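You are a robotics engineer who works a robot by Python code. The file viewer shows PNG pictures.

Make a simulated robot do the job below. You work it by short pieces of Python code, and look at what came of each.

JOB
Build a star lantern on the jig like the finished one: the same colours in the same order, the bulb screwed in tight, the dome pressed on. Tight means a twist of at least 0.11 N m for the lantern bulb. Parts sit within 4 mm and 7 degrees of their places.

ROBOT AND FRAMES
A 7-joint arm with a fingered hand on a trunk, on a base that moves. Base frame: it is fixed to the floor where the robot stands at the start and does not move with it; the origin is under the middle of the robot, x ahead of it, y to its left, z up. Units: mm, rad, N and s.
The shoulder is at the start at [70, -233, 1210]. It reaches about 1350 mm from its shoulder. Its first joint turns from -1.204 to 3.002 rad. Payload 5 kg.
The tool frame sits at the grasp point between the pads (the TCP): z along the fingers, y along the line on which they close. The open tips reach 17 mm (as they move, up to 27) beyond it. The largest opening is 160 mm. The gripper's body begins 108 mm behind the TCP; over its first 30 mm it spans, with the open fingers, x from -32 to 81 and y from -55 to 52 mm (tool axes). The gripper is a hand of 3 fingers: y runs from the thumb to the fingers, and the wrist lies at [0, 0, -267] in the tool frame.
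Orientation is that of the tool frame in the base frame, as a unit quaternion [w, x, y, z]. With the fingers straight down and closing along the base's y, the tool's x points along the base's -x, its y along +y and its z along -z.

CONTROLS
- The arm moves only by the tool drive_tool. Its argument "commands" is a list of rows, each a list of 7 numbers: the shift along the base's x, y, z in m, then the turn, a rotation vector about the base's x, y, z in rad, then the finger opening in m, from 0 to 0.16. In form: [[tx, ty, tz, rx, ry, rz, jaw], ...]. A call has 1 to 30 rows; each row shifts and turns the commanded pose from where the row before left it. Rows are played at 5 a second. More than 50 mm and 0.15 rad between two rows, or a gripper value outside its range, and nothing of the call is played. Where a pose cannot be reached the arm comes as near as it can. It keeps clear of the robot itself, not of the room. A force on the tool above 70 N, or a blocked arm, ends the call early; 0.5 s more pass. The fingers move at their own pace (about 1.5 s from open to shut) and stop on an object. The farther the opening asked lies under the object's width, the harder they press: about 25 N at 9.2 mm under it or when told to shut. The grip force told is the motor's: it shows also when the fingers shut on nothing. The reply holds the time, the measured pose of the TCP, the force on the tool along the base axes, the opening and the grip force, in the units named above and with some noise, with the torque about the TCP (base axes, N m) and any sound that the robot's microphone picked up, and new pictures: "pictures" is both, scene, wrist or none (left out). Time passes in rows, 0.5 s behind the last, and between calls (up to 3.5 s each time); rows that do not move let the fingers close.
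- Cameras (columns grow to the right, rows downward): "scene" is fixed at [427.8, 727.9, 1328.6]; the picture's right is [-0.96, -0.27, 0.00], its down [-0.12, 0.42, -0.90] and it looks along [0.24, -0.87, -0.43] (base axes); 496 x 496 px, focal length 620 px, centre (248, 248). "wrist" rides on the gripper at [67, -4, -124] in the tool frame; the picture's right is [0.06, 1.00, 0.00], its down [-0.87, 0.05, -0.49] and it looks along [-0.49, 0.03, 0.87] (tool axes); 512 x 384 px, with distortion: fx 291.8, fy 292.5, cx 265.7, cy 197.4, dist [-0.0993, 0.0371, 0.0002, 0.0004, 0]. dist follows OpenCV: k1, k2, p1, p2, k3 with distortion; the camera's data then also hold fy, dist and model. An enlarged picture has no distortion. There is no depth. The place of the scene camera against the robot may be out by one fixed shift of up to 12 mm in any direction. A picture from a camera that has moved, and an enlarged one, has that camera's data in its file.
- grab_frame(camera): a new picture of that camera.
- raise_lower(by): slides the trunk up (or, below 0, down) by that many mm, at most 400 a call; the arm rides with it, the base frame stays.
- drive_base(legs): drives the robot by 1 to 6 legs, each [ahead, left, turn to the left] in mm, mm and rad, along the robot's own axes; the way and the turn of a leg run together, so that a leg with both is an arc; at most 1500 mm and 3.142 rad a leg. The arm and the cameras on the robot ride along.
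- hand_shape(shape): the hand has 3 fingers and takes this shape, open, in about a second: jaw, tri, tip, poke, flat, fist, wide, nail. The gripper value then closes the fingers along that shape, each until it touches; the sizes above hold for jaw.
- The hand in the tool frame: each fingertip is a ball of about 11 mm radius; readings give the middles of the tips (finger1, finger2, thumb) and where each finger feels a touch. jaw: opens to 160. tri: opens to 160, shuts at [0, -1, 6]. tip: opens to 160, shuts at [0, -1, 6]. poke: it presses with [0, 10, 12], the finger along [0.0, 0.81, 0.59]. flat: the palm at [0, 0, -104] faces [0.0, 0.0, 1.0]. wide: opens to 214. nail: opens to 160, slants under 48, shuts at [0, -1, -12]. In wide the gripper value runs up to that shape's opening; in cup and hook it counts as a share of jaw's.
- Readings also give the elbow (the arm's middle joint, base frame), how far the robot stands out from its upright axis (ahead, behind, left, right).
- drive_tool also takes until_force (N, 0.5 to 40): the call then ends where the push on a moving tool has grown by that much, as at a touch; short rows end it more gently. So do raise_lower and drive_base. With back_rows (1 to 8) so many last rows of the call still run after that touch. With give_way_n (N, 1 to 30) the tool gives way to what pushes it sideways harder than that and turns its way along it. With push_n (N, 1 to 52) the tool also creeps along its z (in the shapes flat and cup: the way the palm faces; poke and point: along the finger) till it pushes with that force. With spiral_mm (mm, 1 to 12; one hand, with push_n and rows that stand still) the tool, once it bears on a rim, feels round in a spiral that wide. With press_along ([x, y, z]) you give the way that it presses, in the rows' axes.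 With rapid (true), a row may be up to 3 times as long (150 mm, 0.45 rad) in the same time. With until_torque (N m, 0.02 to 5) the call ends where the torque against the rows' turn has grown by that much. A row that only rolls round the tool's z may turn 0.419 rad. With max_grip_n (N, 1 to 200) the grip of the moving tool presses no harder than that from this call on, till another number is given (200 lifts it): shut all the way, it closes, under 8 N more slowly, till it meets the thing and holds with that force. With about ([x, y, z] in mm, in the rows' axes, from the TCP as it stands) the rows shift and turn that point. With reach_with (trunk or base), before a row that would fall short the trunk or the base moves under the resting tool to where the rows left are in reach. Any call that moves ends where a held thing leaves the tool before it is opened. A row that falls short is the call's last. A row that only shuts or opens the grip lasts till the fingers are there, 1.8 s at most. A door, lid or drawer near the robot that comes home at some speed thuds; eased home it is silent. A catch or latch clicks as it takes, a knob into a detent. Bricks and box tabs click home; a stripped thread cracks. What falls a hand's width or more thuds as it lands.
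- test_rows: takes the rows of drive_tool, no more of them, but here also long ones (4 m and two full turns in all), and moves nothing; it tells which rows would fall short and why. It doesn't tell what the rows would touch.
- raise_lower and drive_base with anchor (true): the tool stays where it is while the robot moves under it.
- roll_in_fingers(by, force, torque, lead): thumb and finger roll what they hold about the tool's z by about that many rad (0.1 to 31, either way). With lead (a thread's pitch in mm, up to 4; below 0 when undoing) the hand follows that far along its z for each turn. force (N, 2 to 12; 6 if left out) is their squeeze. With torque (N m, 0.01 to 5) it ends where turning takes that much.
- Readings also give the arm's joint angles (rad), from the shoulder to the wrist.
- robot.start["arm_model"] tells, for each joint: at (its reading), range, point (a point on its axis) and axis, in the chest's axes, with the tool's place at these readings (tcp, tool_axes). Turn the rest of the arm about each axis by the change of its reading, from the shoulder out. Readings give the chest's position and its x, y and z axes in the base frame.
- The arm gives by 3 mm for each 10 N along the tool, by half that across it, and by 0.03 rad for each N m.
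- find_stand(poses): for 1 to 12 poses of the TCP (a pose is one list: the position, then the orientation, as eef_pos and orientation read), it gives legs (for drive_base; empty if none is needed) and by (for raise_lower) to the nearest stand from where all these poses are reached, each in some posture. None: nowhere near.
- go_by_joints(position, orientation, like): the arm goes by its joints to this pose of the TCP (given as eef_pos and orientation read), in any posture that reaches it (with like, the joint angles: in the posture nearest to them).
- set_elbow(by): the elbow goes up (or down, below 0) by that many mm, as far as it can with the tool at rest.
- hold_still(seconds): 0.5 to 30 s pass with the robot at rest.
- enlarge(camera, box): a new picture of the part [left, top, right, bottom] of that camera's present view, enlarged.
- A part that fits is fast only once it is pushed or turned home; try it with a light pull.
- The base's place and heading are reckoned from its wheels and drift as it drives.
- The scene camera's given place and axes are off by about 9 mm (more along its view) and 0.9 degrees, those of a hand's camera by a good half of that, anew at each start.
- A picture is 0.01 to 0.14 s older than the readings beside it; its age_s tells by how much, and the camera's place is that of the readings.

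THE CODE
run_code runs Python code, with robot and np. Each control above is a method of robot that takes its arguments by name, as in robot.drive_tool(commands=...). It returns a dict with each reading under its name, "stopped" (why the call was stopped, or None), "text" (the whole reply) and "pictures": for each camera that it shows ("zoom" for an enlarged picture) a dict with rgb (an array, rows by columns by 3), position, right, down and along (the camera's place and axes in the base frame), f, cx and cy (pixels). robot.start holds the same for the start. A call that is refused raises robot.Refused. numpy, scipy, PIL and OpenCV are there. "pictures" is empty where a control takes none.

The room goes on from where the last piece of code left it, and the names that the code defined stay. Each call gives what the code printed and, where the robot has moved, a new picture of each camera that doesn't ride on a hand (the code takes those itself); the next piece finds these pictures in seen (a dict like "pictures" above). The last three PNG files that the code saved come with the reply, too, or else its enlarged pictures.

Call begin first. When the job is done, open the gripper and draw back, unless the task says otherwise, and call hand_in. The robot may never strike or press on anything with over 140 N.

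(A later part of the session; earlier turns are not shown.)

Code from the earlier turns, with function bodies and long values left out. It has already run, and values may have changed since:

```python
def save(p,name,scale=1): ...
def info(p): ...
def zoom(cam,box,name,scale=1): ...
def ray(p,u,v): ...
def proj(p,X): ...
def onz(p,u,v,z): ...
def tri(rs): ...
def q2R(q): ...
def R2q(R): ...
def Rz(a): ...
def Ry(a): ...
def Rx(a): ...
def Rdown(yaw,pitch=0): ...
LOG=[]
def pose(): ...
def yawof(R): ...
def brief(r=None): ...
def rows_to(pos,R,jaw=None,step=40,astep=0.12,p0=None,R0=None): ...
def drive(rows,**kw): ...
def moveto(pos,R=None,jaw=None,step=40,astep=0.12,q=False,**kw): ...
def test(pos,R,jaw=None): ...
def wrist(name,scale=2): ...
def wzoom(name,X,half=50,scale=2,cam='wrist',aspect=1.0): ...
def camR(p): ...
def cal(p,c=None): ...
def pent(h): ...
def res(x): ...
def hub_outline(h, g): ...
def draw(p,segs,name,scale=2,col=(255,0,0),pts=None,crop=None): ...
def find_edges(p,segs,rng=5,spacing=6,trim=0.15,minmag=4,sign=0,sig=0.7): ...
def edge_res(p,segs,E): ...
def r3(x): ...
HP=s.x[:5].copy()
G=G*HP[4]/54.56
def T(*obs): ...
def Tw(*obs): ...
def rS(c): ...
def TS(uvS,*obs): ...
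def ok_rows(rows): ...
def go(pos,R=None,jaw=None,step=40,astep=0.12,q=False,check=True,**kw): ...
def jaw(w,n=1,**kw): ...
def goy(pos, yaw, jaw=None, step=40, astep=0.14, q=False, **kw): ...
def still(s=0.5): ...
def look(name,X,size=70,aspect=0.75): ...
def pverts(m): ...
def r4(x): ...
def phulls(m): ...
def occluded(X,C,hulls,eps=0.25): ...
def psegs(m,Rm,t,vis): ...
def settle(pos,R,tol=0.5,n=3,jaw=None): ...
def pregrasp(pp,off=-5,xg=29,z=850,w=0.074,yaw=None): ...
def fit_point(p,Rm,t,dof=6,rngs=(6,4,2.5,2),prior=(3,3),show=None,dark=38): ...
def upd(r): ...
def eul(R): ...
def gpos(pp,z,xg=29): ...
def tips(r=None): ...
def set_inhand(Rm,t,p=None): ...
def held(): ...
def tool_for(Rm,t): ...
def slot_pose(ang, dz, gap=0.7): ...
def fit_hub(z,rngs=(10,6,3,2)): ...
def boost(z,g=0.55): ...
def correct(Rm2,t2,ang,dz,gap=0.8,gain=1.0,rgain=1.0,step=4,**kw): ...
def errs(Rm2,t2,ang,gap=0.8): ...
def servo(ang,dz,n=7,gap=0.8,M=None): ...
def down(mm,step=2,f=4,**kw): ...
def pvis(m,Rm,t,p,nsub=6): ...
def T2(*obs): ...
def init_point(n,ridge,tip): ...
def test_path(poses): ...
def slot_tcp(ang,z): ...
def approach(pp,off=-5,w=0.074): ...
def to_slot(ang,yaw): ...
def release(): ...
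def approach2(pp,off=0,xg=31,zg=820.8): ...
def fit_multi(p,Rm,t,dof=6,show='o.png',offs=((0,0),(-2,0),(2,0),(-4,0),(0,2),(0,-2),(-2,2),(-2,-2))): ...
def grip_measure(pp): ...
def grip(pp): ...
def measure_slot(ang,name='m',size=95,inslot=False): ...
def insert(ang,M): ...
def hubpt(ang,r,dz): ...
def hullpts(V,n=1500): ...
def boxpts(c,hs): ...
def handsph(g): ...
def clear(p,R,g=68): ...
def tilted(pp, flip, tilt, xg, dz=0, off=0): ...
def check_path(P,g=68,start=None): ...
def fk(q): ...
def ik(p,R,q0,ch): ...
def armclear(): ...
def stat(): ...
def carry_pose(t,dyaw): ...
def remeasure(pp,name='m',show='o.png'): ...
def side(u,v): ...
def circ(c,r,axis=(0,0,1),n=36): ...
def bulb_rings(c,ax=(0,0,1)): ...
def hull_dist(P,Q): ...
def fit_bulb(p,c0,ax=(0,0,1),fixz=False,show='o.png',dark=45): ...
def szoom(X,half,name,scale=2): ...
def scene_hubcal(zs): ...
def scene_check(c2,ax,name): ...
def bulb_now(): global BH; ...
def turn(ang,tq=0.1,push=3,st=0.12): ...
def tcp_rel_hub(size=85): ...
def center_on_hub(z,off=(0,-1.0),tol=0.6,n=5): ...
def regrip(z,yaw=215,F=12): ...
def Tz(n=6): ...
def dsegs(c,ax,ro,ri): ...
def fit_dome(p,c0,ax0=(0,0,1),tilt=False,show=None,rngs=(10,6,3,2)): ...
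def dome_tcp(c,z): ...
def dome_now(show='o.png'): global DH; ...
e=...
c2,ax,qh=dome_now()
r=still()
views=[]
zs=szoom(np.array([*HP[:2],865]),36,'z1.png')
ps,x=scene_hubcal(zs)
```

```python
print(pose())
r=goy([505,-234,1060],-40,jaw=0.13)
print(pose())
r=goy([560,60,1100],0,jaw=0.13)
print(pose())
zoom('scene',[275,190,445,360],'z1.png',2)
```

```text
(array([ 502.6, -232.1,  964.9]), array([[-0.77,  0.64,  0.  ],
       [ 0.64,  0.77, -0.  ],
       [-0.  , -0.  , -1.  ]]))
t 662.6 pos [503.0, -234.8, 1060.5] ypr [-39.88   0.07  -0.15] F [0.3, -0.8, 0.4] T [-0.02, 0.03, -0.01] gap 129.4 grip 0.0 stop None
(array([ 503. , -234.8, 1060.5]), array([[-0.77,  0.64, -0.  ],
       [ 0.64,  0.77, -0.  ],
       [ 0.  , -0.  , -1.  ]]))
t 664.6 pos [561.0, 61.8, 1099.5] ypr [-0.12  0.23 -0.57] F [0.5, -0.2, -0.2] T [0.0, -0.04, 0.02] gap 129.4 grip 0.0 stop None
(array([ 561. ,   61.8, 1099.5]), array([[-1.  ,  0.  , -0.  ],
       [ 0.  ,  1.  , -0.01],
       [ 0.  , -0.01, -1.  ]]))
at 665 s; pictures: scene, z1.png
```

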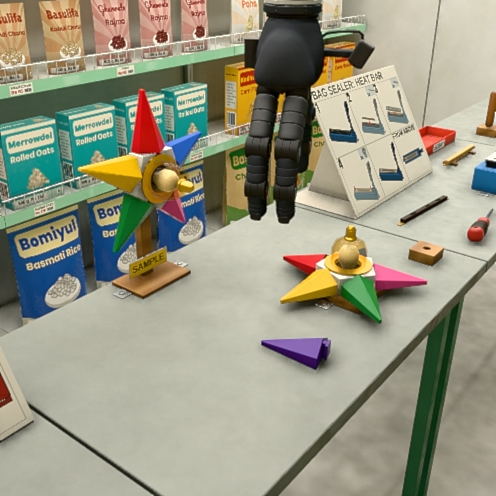

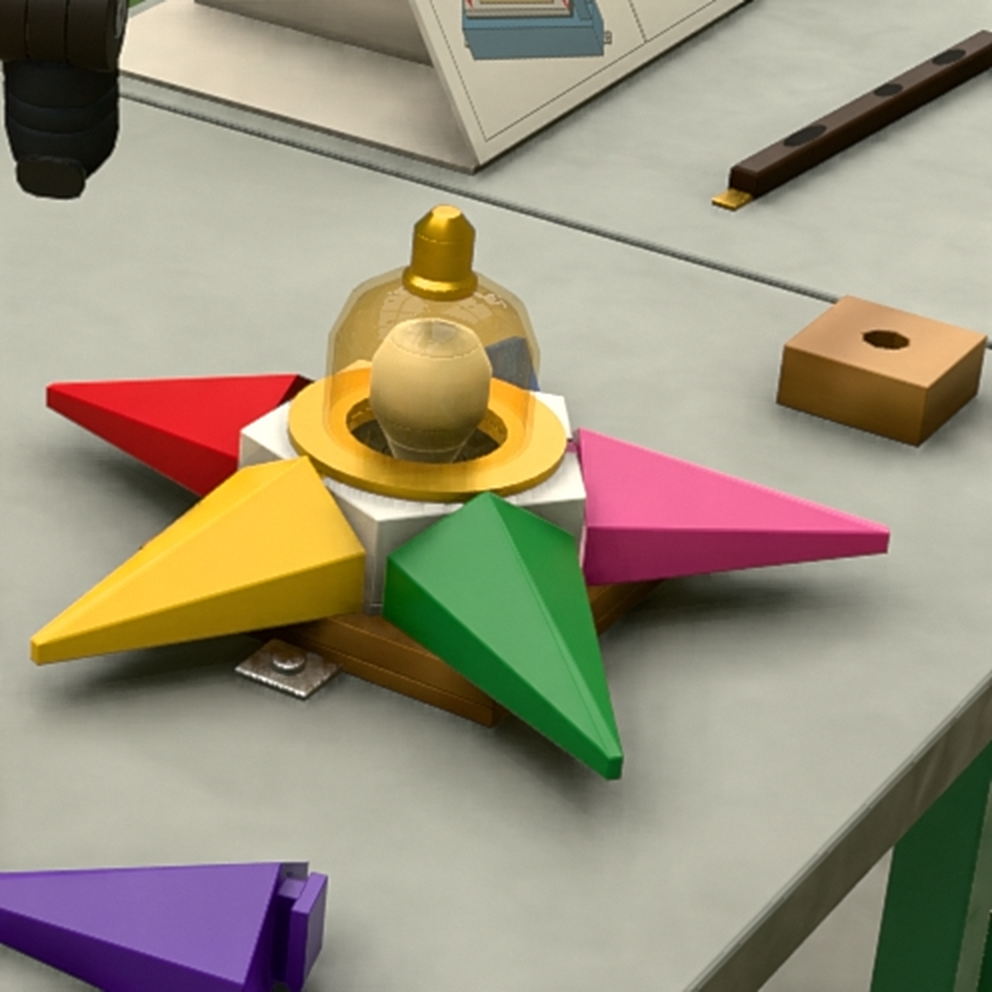

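Request:
hand_in()

```text
Handed in.
```

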